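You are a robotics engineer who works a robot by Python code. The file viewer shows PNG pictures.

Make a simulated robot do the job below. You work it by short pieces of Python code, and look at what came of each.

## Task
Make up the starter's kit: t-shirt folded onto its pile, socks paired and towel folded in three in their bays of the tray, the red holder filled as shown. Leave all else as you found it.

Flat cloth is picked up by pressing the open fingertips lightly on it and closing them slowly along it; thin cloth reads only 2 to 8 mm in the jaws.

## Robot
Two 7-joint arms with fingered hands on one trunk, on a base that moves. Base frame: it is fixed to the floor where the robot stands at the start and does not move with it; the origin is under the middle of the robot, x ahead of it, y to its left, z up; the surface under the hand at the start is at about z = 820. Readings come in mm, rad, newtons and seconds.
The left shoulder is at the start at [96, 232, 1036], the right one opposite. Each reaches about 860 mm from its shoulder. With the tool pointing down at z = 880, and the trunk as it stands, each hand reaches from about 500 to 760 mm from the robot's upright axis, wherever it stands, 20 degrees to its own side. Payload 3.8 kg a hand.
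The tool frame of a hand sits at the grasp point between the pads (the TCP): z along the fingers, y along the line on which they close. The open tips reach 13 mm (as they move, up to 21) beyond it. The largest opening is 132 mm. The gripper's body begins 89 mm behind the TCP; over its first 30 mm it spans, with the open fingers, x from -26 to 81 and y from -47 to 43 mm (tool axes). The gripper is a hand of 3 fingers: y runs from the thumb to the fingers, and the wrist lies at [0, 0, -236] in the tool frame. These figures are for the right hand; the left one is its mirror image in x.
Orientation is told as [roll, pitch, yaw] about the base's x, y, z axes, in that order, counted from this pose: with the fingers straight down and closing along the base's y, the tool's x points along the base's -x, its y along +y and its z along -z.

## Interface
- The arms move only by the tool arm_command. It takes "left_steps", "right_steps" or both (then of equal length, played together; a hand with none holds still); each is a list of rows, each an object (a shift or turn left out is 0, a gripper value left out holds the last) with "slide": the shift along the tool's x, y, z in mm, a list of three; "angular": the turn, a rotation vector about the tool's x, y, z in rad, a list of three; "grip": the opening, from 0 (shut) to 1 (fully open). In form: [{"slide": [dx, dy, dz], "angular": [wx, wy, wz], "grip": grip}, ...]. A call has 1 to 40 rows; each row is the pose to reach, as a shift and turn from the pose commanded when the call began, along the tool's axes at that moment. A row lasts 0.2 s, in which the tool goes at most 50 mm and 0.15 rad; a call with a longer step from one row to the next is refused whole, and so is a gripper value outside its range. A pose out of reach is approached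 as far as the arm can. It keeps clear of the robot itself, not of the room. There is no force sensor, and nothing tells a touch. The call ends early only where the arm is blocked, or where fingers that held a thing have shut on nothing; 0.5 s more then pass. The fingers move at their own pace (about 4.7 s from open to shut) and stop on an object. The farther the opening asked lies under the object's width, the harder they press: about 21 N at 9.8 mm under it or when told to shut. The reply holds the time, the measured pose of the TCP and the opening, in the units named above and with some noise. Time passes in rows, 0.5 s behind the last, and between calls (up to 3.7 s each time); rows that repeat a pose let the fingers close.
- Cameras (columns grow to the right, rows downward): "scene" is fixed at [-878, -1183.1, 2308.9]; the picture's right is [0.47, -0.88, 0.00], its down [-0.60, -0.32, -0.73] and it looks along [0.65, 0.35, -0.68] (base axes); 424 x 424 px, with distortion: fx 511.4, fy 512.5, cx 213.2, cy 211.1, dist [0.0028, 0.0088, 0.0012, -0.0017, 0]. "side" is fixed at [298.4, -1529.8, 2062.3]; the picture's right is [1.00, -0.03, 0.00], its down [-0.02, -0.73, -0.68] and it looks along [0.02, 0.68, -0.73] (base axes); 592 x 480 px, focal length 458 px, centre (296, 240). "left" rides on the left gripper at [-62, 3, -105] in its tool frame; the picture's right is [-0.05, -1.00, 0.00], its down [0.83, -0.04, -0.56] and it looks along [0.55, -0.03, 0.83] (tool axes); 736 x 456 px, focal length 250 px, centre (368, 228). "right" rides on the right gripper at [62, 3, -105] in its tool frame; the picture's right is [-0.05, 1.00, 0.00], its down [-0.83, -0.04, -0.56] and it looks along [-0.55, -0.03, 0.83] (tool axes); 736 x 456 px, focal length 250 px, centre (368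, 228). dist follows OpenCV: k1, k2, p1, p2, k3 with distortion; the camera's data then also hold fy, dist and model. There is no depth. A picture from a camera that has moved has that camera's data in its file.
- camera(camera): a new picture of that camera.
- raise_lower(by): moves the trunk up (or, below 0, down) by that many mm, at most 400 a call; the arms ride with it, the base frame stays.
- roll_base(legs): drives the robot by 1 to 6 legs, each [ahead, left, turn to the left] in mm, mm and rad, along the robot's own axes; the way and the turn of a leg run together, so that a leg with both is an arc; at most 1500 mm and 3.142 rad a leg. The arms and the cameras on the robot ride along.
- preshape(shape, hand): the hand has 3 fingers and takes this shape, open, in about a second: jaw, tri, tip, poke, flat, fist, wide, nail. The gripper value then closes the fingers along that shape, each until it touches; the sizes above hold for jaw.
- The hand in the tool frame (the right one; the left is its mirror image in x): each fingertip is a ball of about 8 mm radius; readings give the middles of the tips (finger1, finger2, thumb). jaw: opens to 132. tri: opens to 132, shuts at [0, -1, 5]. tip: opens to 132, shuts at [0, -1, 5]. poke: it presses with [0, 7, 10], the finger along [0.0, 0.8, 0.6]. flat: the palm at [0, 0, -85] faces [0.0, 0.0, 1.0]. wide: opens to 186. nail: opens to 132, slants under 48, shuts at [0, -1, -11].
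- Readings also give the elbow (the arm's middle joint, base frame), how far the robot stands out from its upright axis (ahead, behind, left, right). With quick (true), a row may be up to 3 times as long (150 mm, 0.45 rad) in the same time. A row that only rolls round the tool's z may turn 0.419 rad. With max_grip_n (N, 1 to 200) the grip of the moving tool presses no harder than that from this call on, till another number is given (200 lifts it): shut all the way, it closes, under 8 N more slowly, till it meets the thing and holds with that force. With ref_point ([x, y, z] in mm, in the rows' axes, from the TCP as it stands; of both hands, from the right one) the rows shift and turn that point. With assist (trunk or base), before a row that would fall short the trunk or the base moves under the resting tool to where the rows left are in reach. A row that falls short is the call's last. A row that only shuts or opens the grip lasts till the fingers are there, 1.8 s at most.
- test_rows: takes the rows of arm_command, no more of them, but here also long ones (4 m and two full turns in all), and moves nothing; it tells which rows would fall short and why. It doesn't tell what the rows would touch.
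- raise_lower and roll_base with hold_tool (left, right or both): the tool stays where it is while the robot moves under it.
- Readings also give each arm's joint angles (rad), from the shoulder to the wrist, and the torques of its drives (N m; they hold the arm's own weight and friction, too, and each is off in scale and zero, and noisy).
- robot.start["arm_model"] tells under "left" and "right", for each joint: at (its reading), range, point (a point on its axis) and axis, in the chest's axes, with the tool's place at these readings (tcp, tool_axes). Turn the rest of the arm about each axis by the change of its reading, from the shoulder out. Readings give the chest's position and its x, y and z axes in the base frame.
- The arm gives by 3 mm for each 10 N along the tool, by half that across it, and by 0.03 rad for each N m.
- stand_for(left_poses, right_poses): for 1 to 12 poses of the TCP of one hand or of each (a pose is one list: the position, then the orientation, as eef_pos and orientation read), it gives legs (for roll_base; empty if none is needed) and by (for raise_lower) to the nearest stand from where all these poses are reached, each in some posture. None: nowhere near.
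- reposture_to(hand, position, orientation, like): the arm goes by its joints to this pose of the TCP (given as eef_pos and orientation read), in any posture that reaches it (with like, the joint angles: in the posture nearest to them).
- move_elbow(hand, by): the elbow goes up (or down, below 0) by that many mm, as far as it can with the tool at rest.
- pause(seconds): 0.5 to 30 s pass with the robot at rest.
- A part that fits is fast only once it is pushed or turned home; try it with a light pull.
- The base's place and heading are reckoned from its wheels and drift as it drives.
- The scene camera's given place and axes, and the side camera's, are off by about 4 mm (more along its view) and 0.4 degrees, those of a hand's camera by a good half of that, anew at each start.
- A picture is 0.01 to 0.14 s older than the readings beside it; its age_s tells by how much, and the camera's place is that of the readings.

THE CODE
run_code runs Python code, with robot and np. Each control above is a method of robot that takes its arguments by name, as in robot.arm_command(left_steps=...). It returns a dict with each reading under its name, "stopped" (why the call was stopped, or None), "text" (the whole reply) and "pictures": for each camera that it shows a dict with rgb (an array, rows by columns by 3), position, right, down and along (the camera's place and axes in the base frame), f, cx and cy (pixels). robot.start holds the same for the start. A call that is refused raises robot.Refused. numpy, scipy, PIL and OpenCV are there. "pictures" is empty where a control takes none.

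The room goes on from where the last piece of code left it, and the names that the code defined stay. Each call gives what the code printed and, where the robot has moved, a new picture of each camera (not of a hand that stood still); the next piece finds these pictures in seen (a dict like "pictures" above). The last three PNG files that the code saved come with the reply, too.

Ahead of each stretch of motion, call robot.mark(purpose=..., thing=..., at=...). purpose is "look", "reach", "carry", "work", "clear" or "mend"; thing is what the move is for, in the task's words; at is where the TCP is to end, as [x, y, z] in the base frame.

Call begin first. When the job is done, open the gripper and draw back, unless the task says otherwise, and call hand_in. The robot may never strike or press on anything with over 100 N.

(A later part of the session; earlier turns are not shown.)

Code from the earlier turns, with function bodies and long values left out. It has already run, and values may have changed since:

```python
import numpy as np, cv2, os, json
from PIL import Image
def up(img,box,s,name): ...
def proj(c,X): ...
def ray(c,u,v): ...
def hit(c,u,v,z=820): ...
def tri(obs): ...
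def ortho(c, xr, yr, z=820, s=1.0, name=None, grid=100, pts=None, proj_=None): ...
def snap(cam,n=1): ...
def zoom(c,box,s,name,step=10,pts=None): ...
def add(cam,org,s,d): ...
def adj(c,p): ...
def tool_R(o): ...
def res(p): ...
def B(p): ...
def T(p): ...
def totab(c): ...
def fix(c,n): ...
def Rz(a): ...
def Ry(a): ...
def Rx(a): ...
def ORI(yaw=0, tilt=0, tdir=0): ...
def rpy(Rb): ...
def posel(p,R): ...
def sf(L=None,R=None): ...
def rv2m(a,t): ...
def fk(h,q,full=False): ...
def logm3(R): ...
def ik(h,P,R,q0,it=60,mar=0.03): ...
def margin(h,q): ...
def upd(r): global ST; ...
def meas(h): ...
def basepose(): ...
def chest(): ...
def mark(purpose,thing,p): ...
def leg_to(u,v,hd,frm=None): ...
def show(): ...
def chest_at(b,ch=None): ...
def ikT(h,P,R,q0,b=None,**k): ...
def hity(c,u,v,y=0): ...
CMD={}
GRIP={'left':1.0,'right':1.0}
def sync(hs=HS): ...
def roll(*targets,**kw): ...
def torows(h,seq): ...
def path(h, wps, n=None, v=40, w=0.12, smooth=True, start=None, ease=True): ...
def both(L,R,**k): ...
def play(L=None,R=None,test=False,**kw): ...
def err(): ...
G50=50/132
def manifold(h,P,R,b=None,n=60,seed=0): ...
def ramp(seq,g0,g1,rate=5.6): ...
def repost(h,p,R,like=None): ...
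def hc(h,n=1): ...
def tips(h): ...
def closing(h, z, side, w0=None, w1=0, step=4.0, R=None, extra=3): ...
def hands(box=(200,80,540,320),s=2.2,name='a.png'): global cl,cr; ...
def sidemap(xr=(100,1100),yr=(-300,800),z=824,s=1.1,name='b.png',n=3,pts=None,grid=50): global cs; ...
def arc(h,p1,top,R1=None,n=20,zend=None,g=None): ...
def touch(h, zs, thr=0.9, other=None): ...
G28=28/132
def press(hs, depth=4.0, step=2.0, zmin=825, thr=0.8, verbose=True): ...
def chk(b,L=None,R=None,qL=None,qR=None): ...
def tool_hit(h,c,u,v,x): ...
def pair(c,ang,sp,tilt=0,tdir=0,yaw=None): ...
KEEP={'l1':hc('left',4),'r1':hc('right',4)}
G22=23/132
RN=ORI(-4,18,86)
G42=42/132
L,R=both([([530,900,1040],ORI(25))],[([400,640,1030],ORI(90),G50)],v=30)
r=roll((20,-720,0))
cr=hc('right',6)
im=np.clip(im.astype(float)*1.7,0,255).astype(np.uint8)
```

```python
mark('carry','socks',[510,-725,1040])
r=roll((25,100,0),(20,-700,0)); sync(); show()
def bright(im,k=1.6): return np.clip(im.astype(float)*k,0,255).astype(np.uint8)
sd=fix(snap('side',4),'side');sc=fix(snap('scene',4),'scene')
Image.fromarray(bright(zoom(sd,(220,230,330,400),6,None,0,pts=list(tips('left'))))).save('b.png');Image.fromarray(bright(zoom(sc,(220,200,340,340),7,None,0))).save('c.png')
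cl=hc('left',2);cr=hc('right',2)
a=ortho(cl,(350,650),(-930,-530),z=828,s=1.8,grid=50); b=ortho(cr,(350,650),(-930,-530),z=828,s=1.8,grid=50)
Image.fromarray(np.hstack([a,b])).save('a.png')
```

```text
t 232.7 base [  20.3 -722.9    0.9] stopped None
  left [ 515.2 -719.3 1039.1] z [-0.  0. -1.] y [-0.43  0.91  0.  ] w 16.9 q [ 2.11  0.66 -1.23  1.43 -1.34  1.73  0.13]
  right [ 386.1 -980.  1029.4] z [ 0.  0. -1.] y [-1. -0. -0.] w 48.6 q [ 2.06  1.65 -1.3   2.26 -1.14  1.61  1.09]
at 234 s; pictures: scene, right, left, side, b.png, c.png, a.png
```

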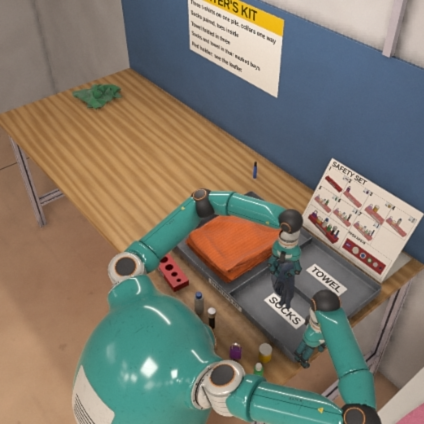

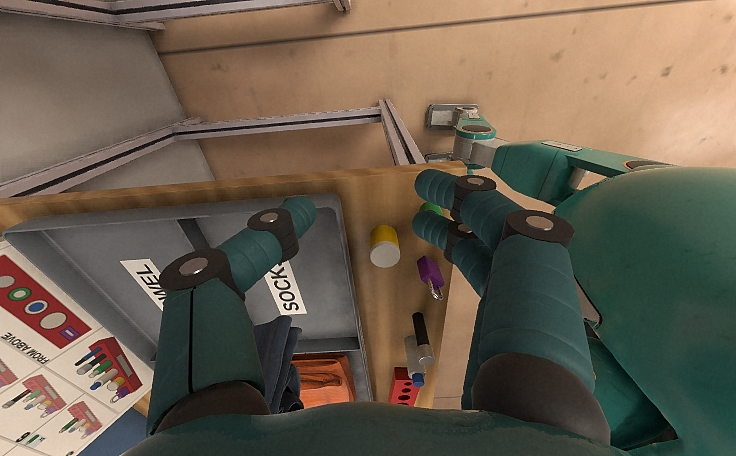

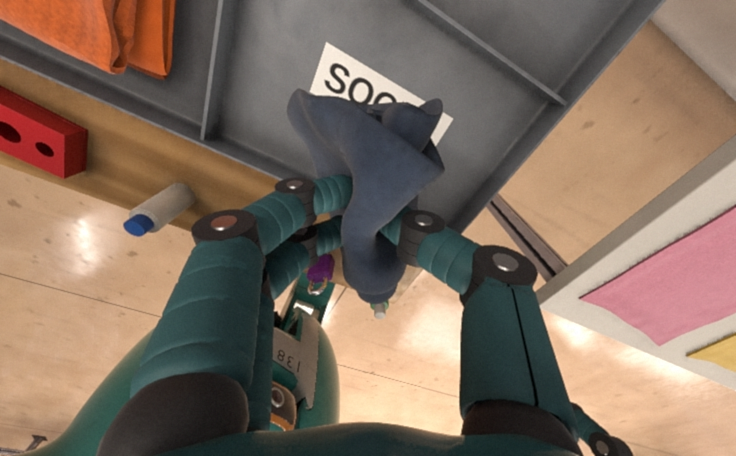

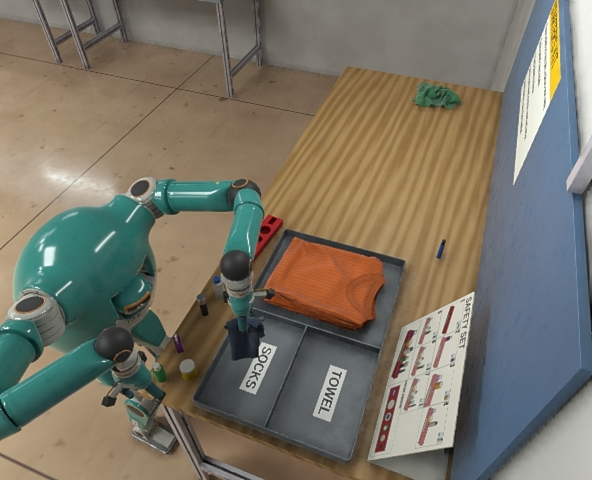

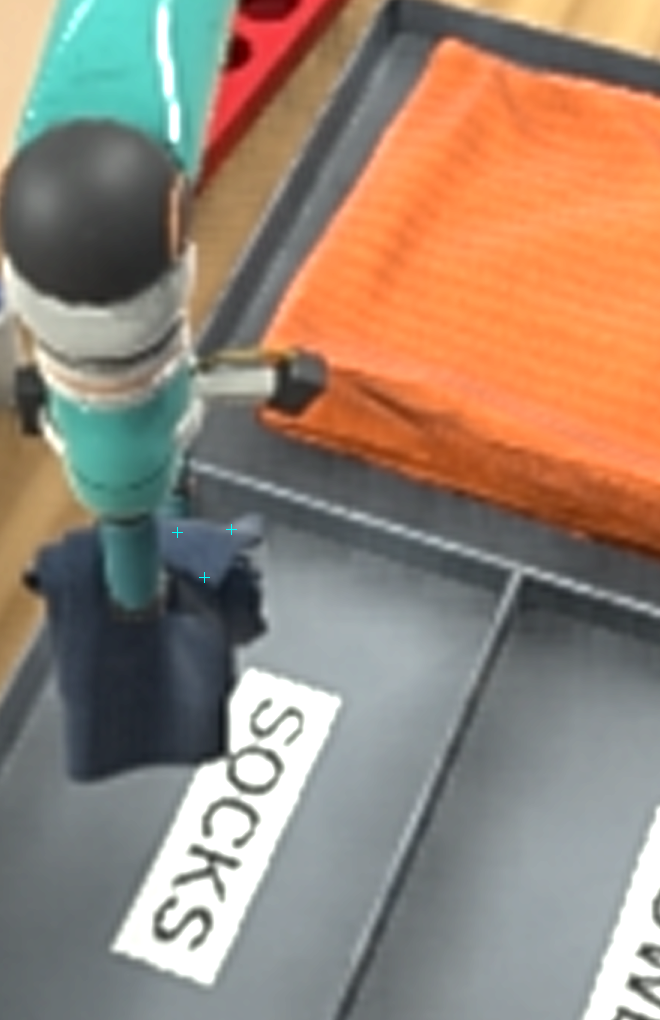

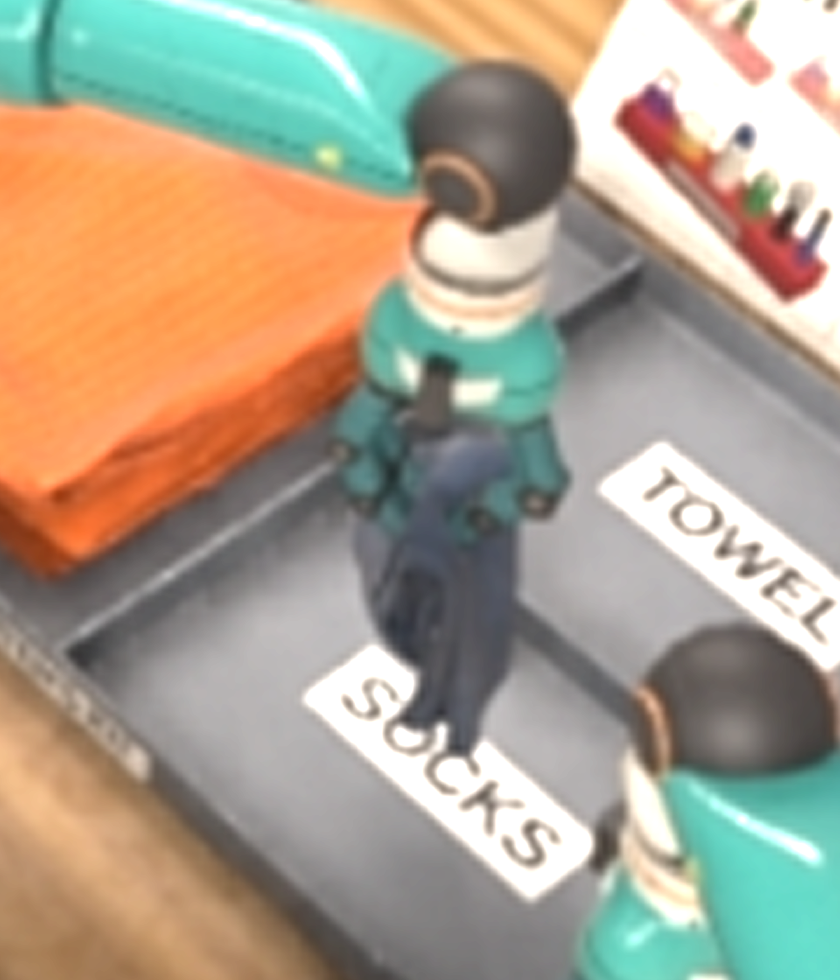

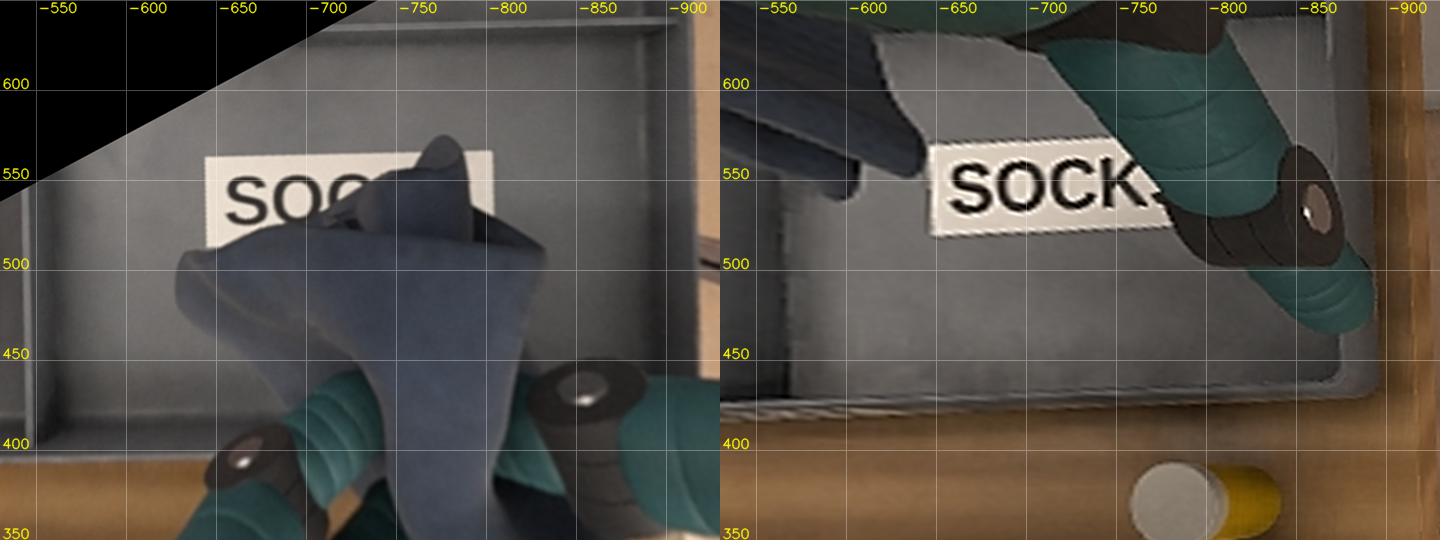

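```python
sc=fix(snap('scene',12),'scene'); sco=dict(sc); sco['position']=sc['position']+np.array([21,10,0])
p,Rl=meas('left')
pts=[p+Rl@np.array([40,0,z]) for z in (0,25,50,75,100,125)]
im=zoom(sco,(262,255,305,315),18,None,0,pts=pts); Image.fromarray(bright(im,2.0)).save('a.png')
im=zoom(hc('right',6),(235,300,325,425),8,None,10); Image.fromarray(bright(im,2.0)).save('b.png')
```

```text
at 234 s; pictures: a.png, b.png
```

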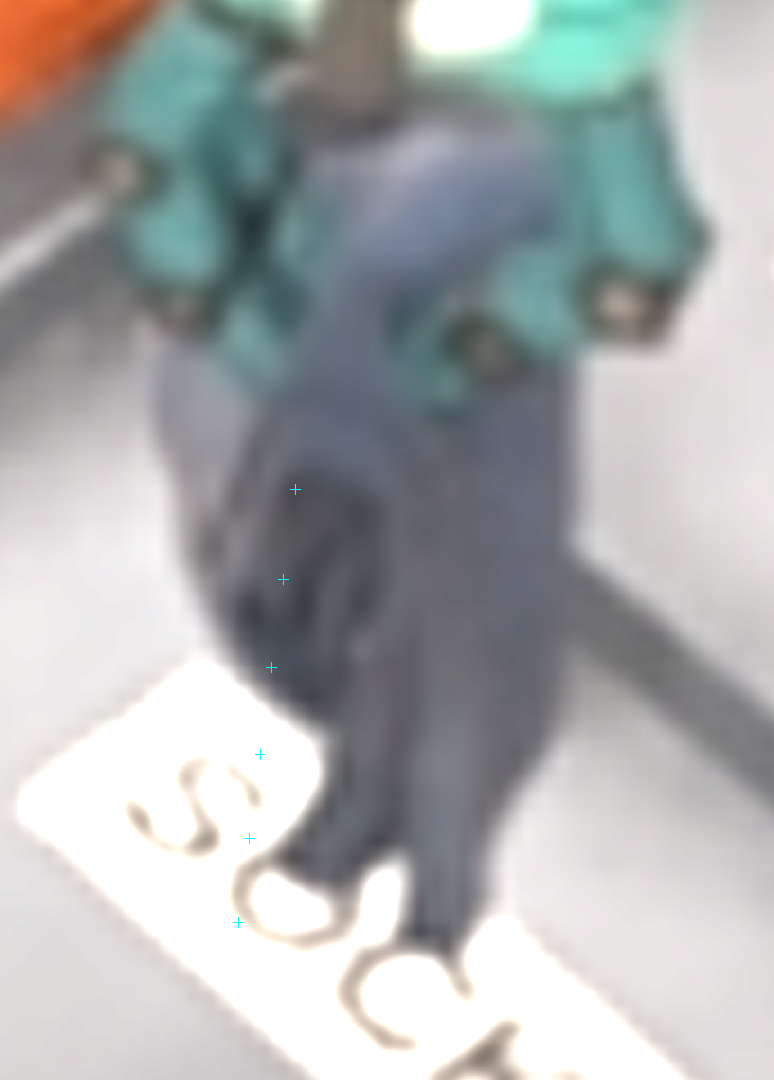

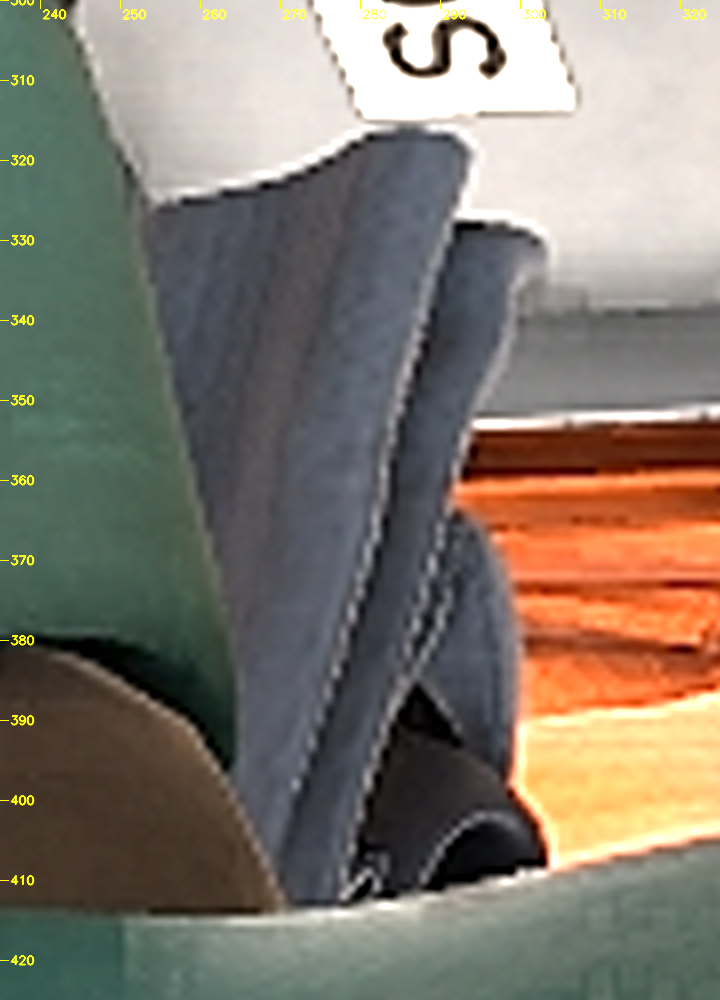

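```python
C=np.array([520,-725,0.])
W=[(C+[0,4,985],ORI(8)),(C+[0,0,946],ORI(0)),(C+[0,-16,925],ORI(0)),(C+[0,-32,902],ORI(0))]
W2=[(C+[0,-22,893],ORI(0,8,-90)),(C+[0,2,884],ORI(0,20,-90)),(C+[0,22,868],ORI(0,35,-90))]
L=path('left',W,v=14); L2=path('left',W2,start=L[-1],v=10)
r=play(L+L2,test=True)
if 'every row' in r['text']:
    mark('carry','socks',W2[-1][0])
    play(L); err()
    sc=fix(snap('scene',6),'scene'); Image.fromarray(bright(zoom(sc,(255,270,315,335),14,None,0),1.8)).save('a.png')
    Image.fromarray(bright(zoom(hc('right',3),(200,240,360,400),6,None,0),1.6)).save('b.png')
```

```text
TEST 22 rows: every row is in reach
left fingertips at the last pose, as now bent (base frame): [[224.0, -846.0, 858.0], [202.0, -836.0, 858.0], [205.0, -859.0, 874.0]]
  left pos [ 520.2 -755.9  901.8] err [ 0.2  1.1 -0.2] rot [ 0.    -0.002  0.002] w 16.6 tau [16.97, 5.61, 5.4, 1.02, -0.04, -0.11]
  right pos [ 386.  -979.1 1030. ] err [-0.1  0.9  0.6] rot [-0.002 -0.     0.   ] w 48.6 tau [5.0, 0.67, 7.22, -1.93, -0.14, -0.1]
at 237 s; pictures: scene, left, side, a.png, b.png
```

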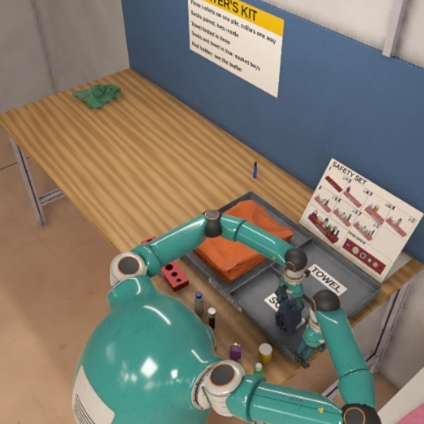

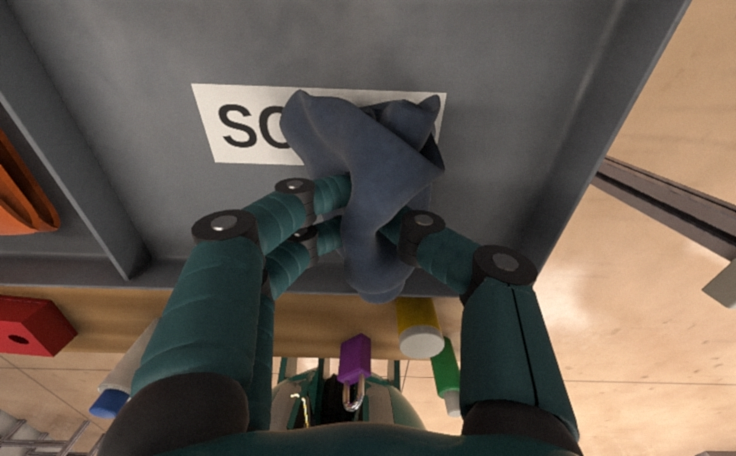

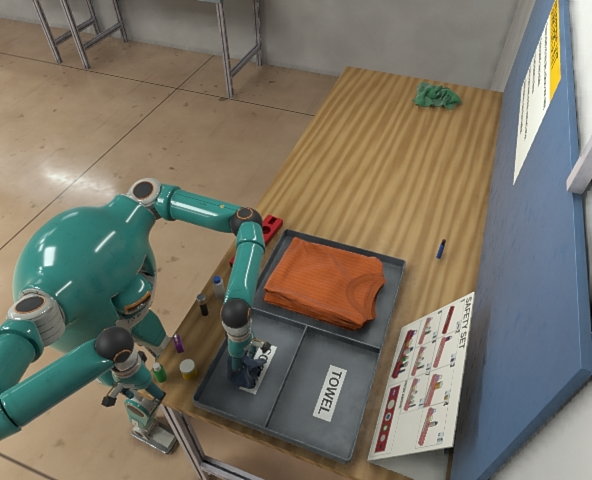

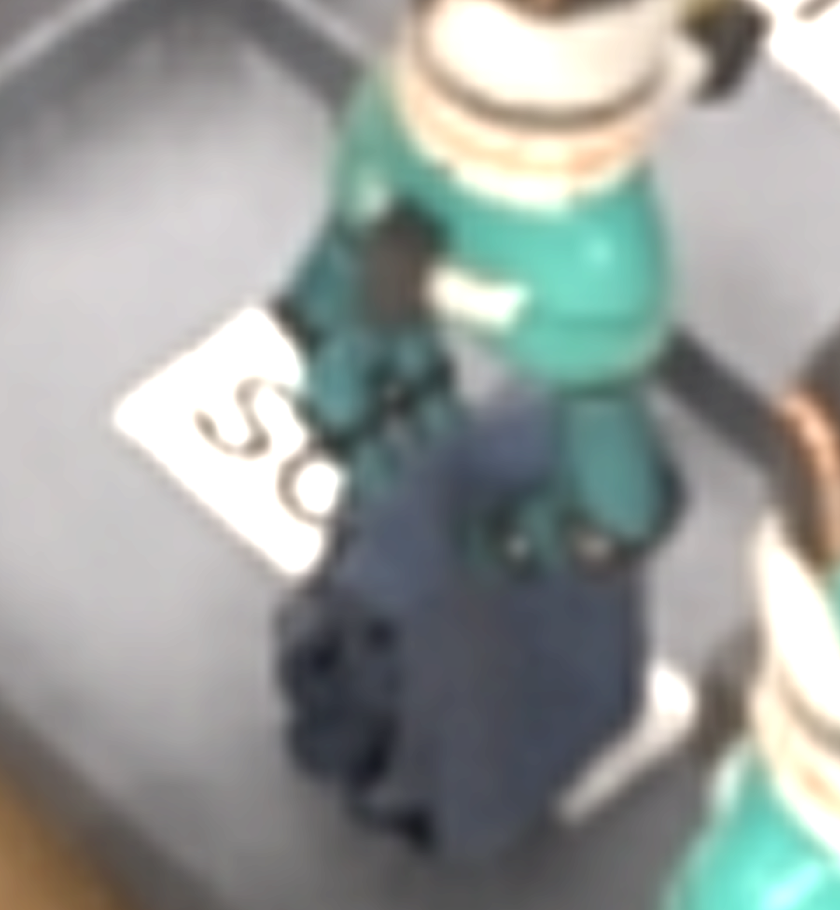

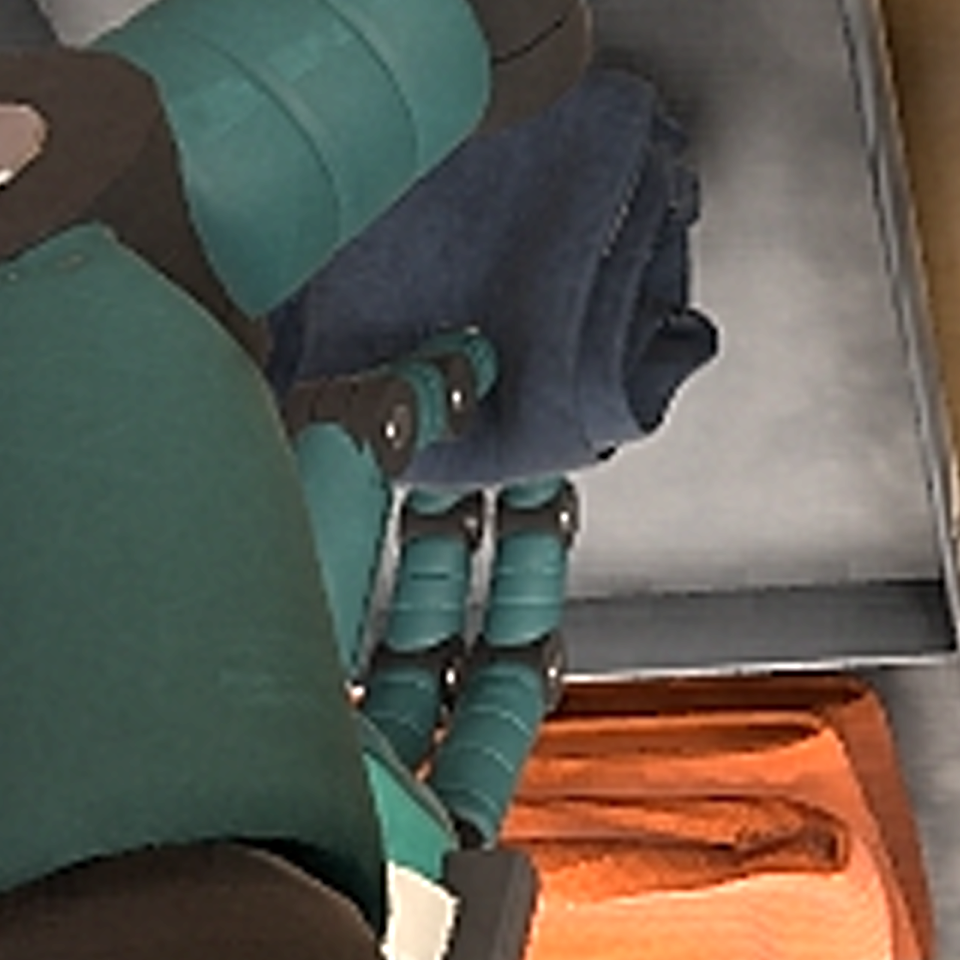

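```python
play(L2); err()
p,Rl=CMD['left']; GRIP['left']=14/132
mark('clear','socks',p+[0,20,130])
L=[(p+np.array([0,d,z]),Rl,w/132) for d,z,w in [(1,0,19),(3,0,24),(6,0,29),(10,0,34),(16,1,39),(24,3,44),(32,8,48),(40,22,50),(42,48,50)]]
L+=path('left',[(p+[0,20,120],ORI(0,10,-90))],start=L[-1],v=30)
play(L); err()
sc=fix(snap('scene',6),'scene'); Image.fromarray(bright(zoom(sc,(255,280,315,335),14,None,0),1.8)).save('a.png')
Image.fromarray(bright(zoom(hc('left',3),(230,40,530,260),4,None,0),1.5)).save('b.png')
Image.fromarray(bright(zoom(fix(snap('side',6),'side'),(215,335,295,410),12,None,0),1.8)).save('c.png')
```

```text
left pos [ 520.  -702.   868.3] err [0.  1.  0.3] rot [0.002 0.    0.002] w 15.1 tau [15.1, 6.13, 5.95, 1.14, 0.08, -0.37]
  right pos [ 386.  -979.3 1030. ] err [-0.1  0.7  0.6] rot [-0.002 -0.     0.   ] w 48.6 tau [4.86, 0.38, 6.96, -1.97, -0.16, -0.07]
  left pos [ 519.8 -681.8  988.2] err [-0.2  1.2  0.2] rot [0.004 0.003 0.002] w 49.7 tau [16.21, 4.93, 5.66, -0.17, 0.04, -0.26]
  right pos [ 386.  -979.2 1030. ] err [-0.   0.9  0.6] rot [-0.002 -0.     0.   ] w 48.6 tau [4.77, 0.93, 6.93, -1.77, -0.13, -0.13]
at 243 s; pictures: scene, left, side, a.png, b.png, c.png
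```

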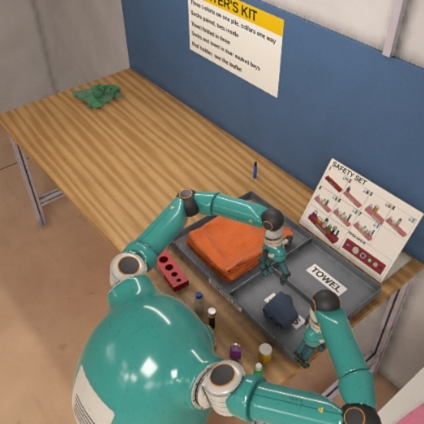

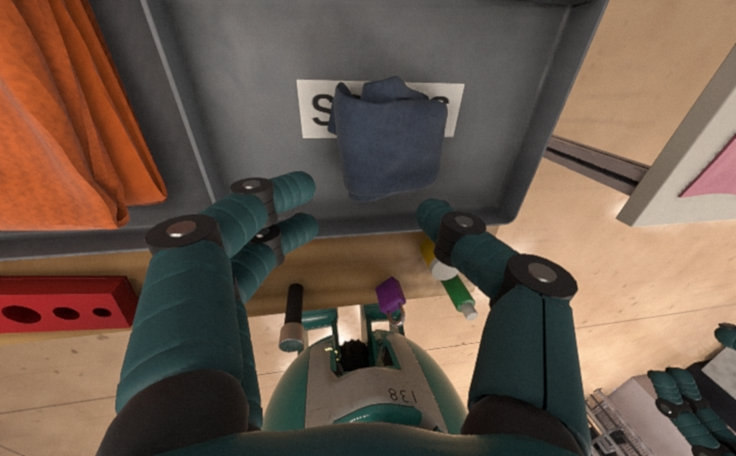

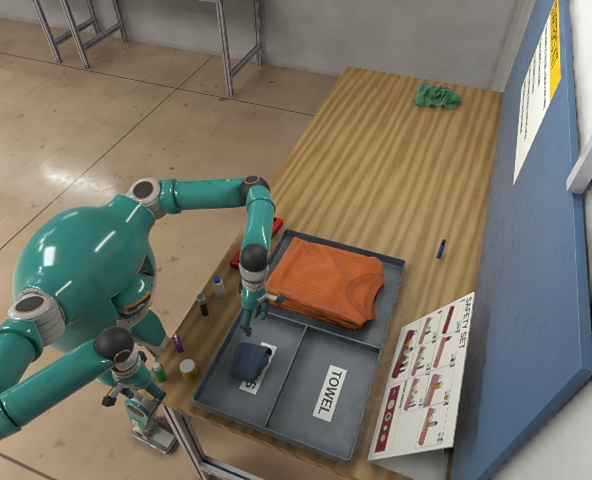

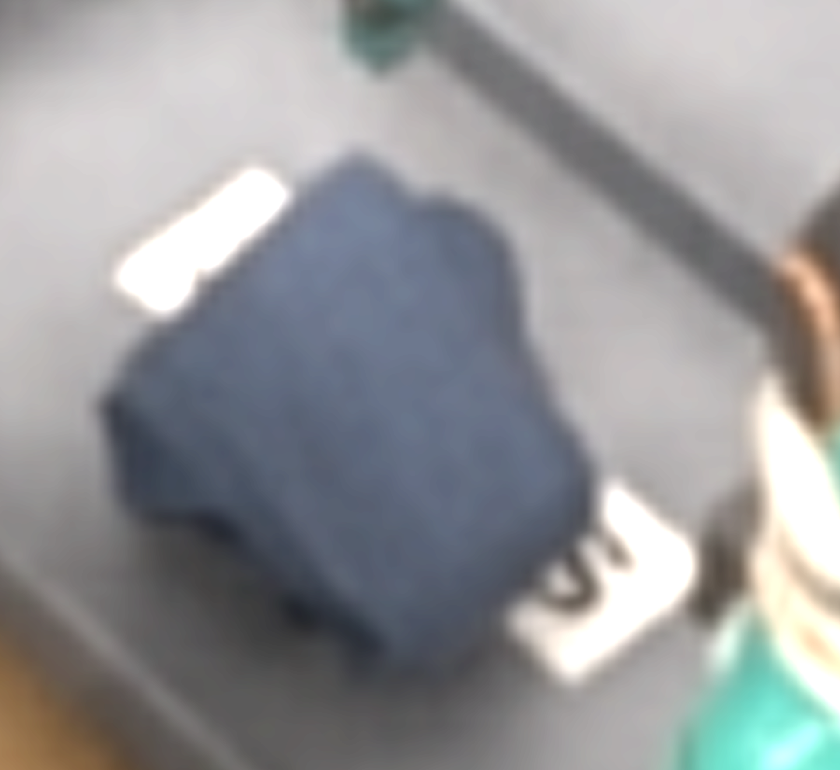

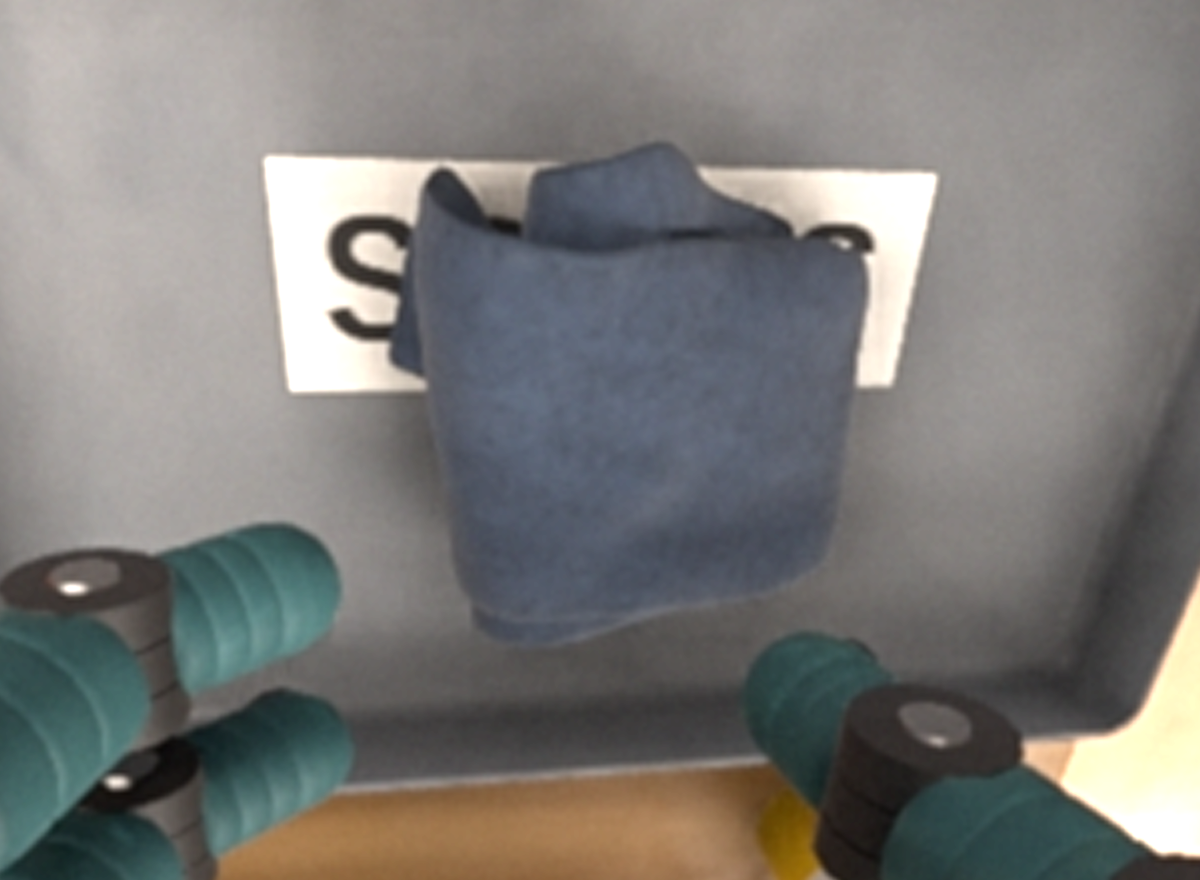

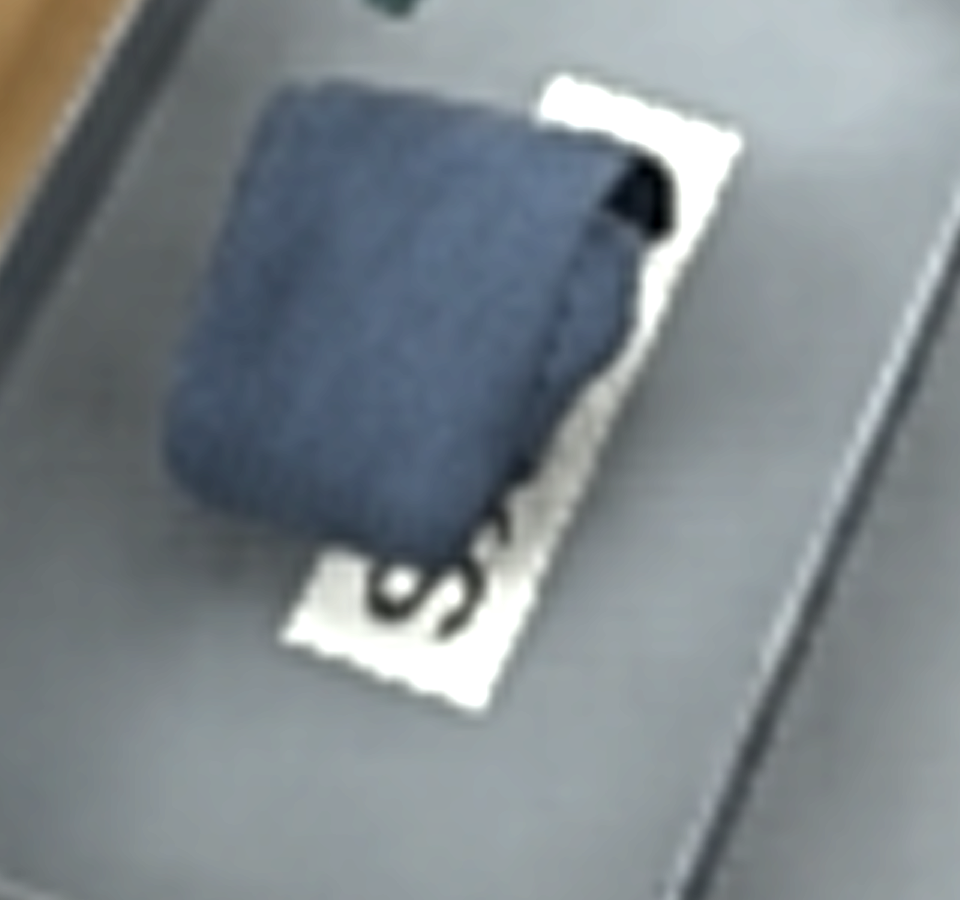

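```python
KEEP['l2']=hc('left',3);KEEP['r2']=hc('right',3)
mark('reach','towel',[640,950,960])
L,R=both([([560,-560,1030],ORI(60,10,0),G28)],[([520,-900,1030],ORI(60,10,0),G28)],v=40)
play(L,R)
r=roll((30,100,0),(55,900,0)); sync(); show()
cl=hc('left',3);cr=hc('right',3)
a=ortho(cl,(600,950),(820,1220),z=835,s=1.8,grid=50); b=ortho(cr,(600,950),(820,1220),z=835,s=1.8,grid=50)
Image.fromarray(np.hstack([a,b])).save('a.png')
```

```text
t 260.9 base [ 6.250e+01  8.999e+02 -7.000e-01] stopped None
  left [ 606.8 1044.3 1030.4] z [ 0.18 -0.01 -0.98] y [-0.84  0.52 -0.15] w 27.4 q [ 1.97  1.08 -1.21  1.69 -1.49  1.63  0.53]
  right [ 558.8  705.7 1029.9] z [ 0.18 -0.01 -0.98] y [-0.84  0.52 -0.15] w 29.2 q [ 2.09  1.26 -1.37  1.91 -1.39  1.53  1.65]
at 261 s; pictures: scene, right, left, side, a.png
```

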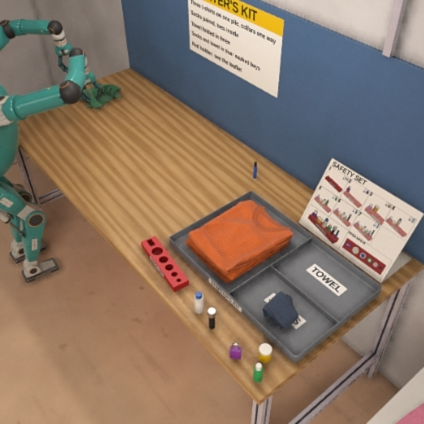

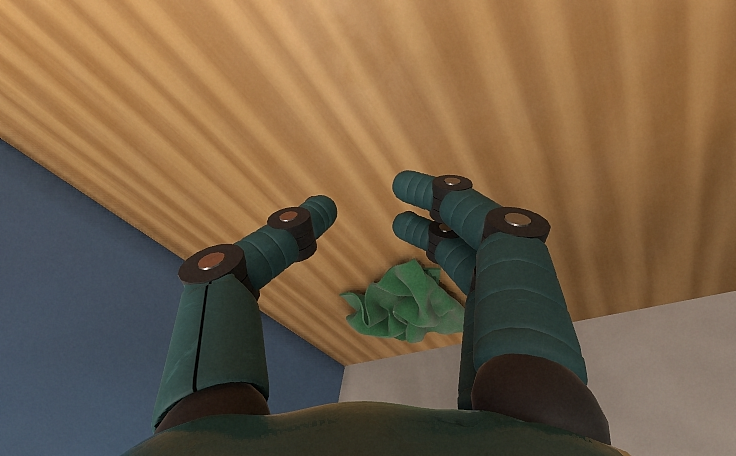

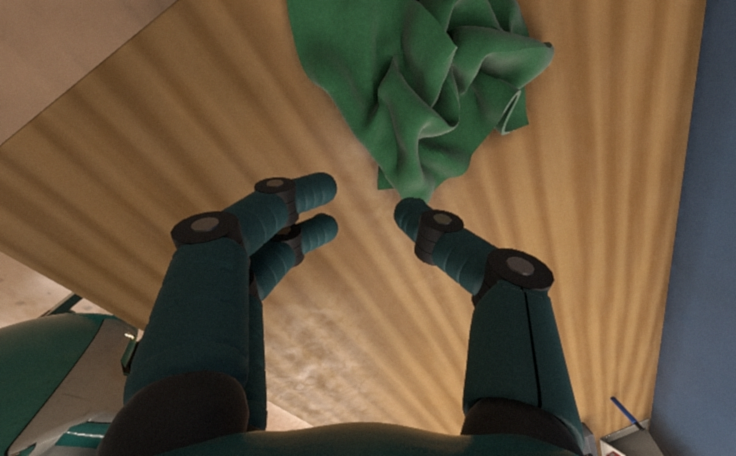

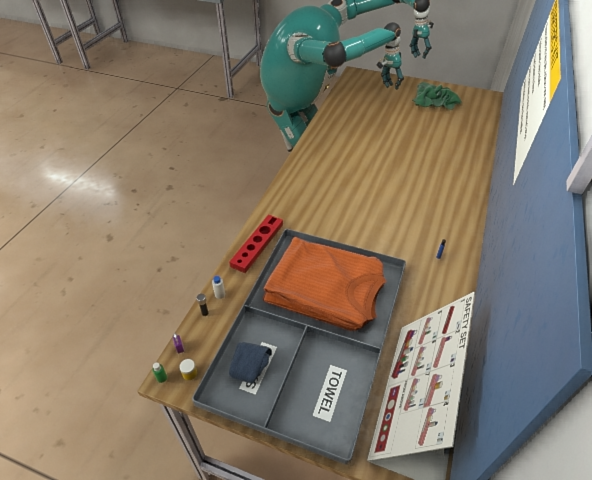

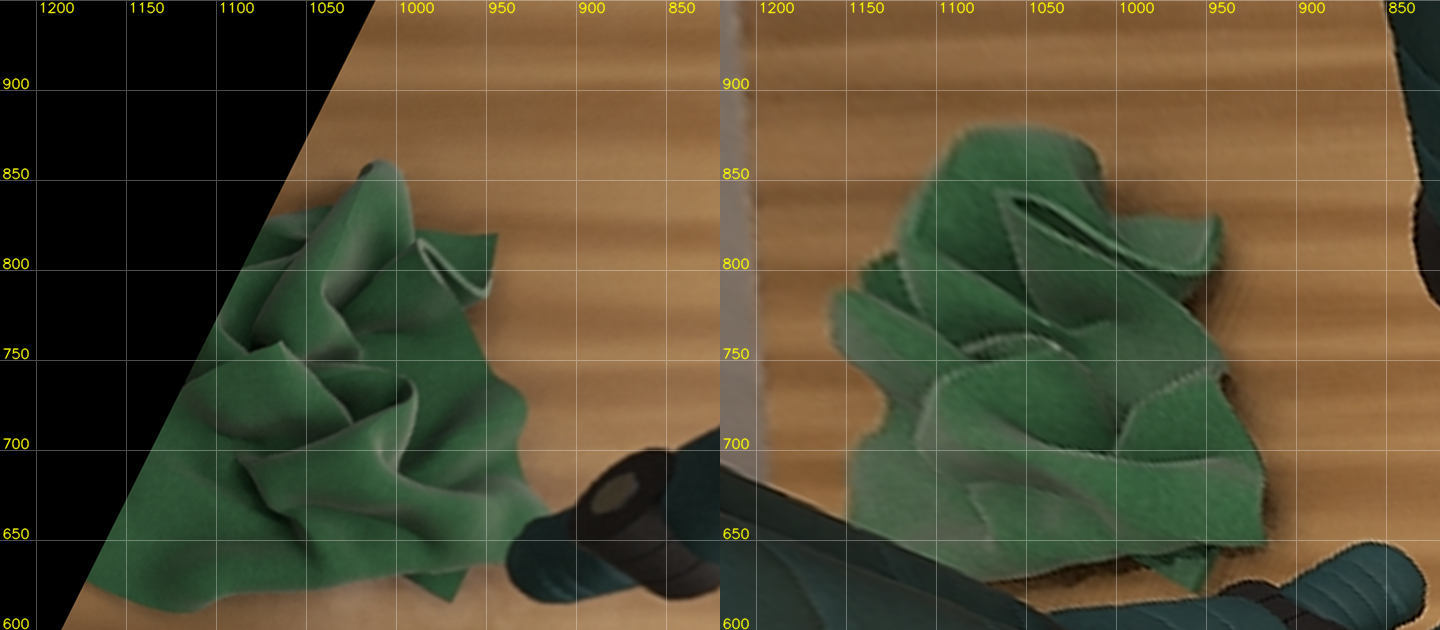

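```python
cl=hc('left',8);cr=hc('right',8)
Image.fromarray(bright(zoom(cl,(270,0,570,215),5,None,20),1.6)).save('a.png')
Image.fromarray(bright(zoom(cr,(330,245,475,355),9,None,10),1.6)).save('b.png')
Image.fromarray(bright(zoom(fix(snap('side',10),'side'),(405,72,470,118),18,None,10),1.5)).save('c.png')
```

```text
at 261 s; pictures: a.png, b.png, c.png
```

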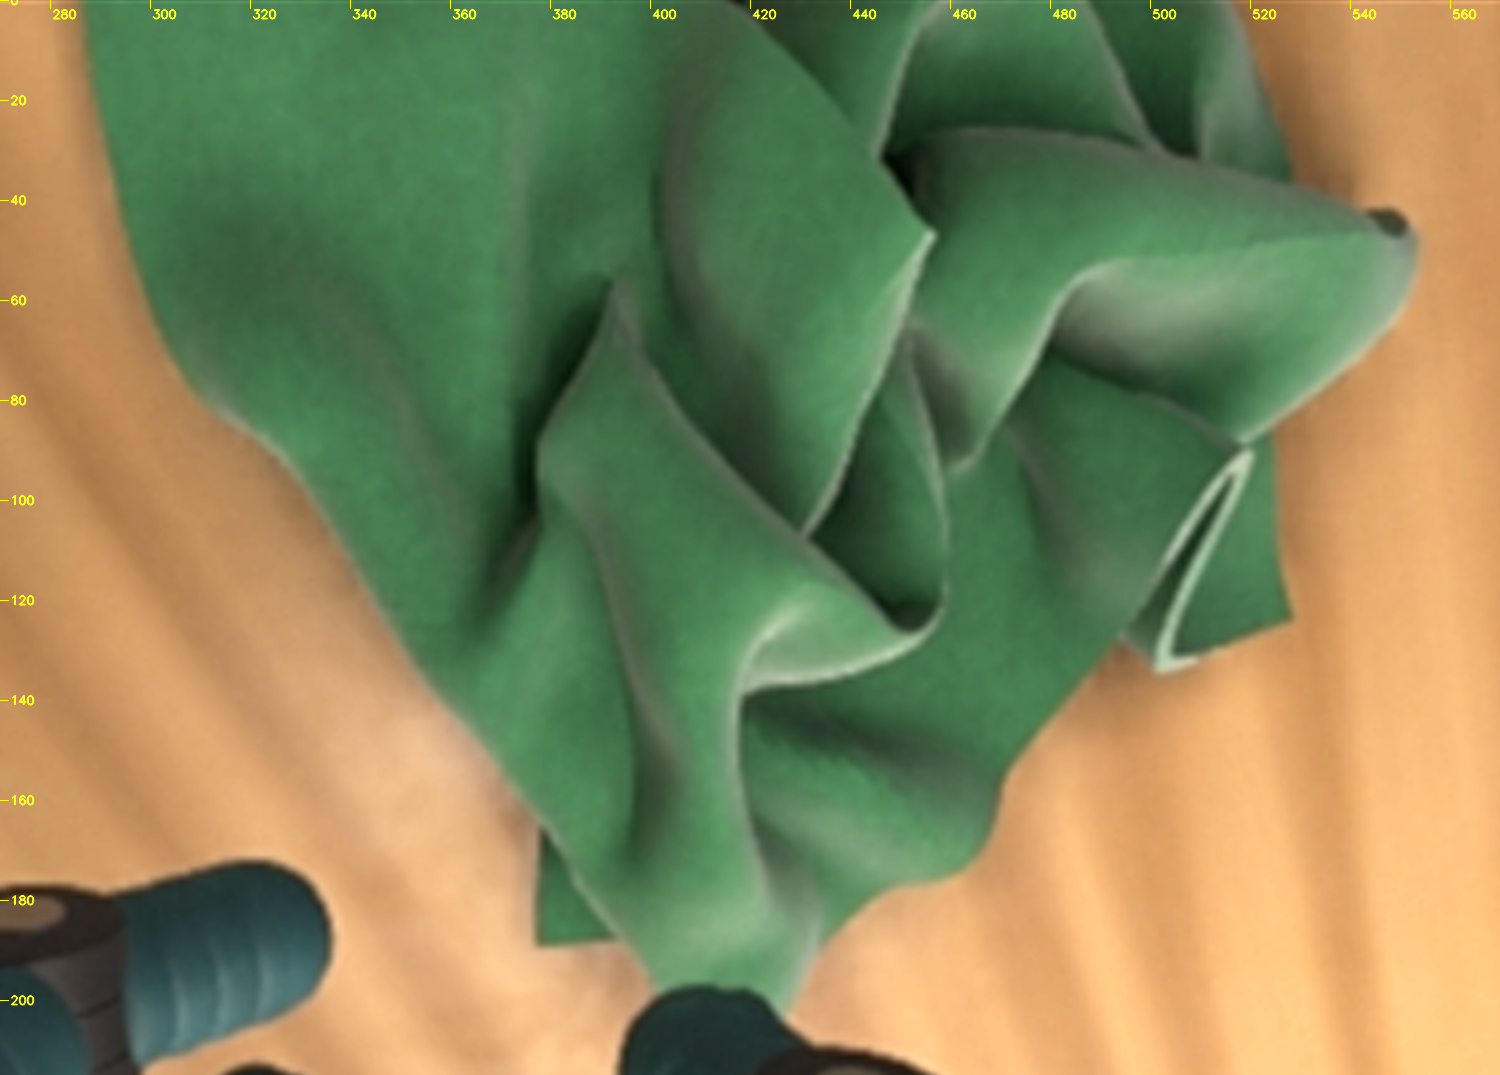

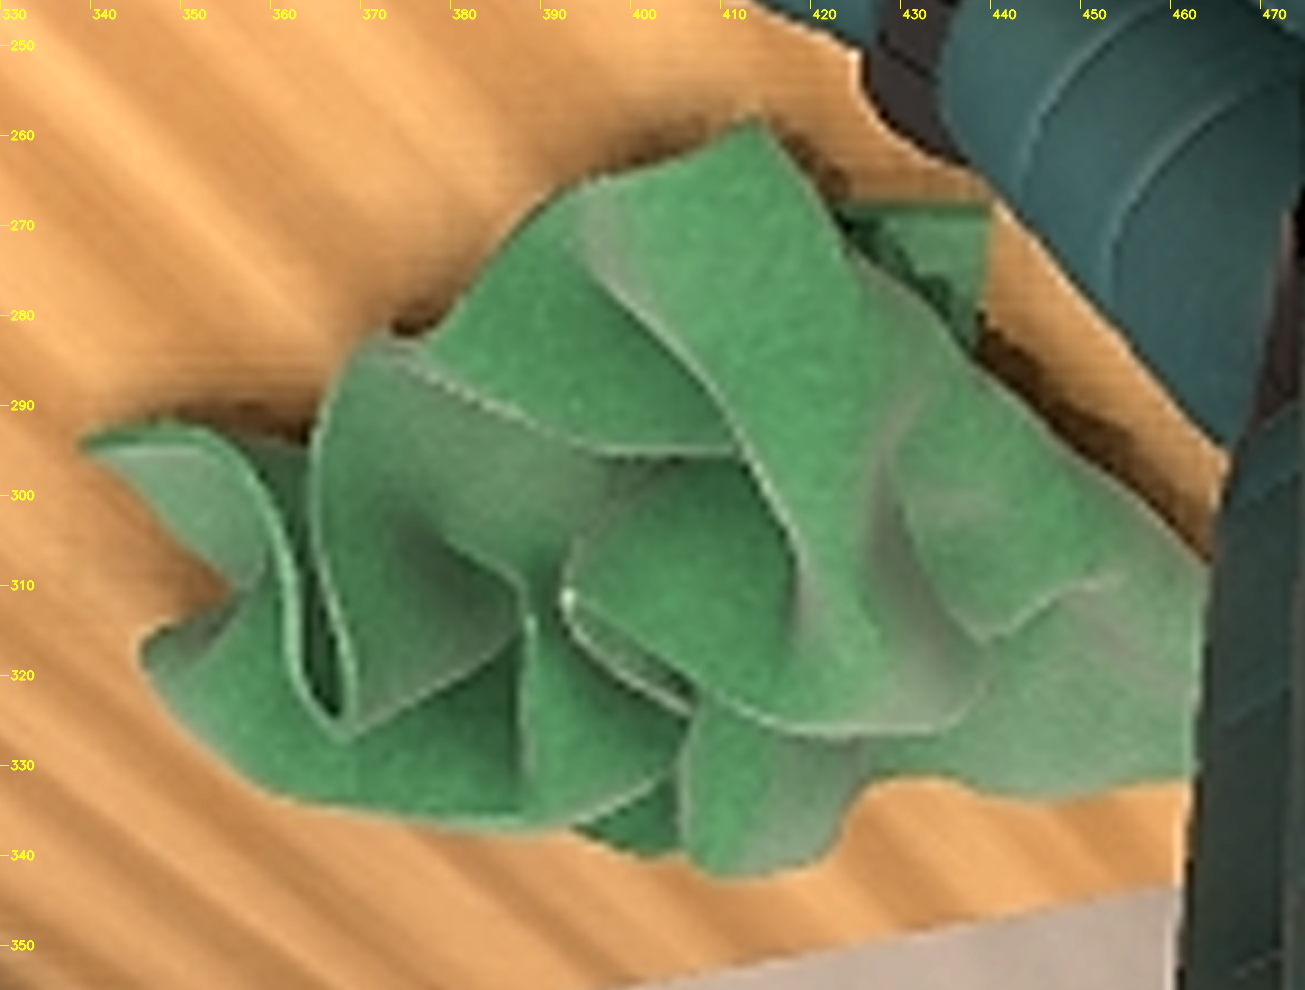

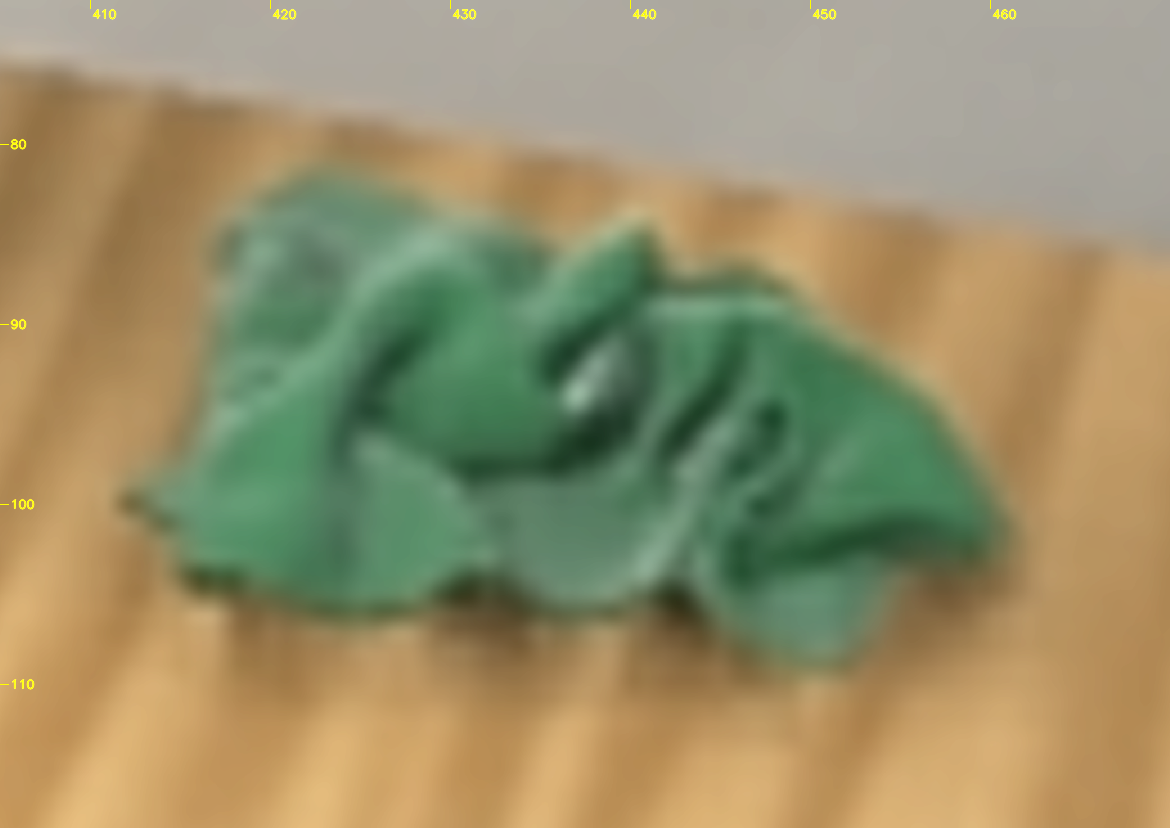

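```python
mark('reach','towel',[805,960,925])
r=roll((45,935,-25)); sync(); show()
L,R=both([([795,962,945],ORI(-10,10,-15),G22)],[([500,740,1000],ORI(20,10,20),G22)],v=32)
r=play(L,R,test=True)
if 'every row' in r['text']:
    play(L,R); err()
    cl=hc('left',6);cr=hc('right',4)
    Image.fromarray(bright(ortho(cl,(600,900),(880,1200),z=828,s=3.5,grid=50,pts=list(tips('left'))),1.4)).save('a.png')
    Image.fromarray(bright(zoom(cl,(150,20,560,330),3,None,20),1.5)).save('b.png')
```

```text
t 264.6 base [ 48.9 927.5 -21.6] stopped stopped in leg 1: the robot was blocked; the commanded pose is now the measured one
  left [ 608.5  867.5 1030.3] z [ 0.16 -0.07 -0.98] y [-0.59  0.79 -0.15] w 27.4 q [ 1.97  1.08 -1.21  1.69 -1.49  1.63  0.53]
  right [ 439.7  570.  1030.1] z [ 0.16 -0.07 -0.98] y [-0.59  0.79 -0.15] w 29.2 q [ 2.09  1.26 -1.37  1.91 -1.39  1.53  1.65]
TEST 9 rows: every row is in reach
left fingertips at the last pose, as now bent (base frame): [[1127.0, 593.0, 942.0], [1107.0, 606.0, 938.0], [1093.0, 562.0, 941.0]]
right fingertips at the last pose, as now bent (base frame): [[736.0, 512.0, 993.0], [760.0, 511.0, 997.0], [746.0, 467.0, 996.0]]
  left pos [795.1 961.9 944.5] err [ 0.1 -0.1 -0.5] rot [ 0.001 -0.001 -0.004] w 23.0 tau [17.16, 6.65, 4.62, -0.09, -0.17, -0.33]
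  right pos [ 500.2  740.3 1000.4] err [0.2 0.3 0.4] rot [ 0.    -0.001 -0.003] w 23.0 tau [10.12, 3.04, 8.93, -1.35, -0.28, -0.36]
at 267 s; pictures: scene, right, left, side, a.png, b.png
```

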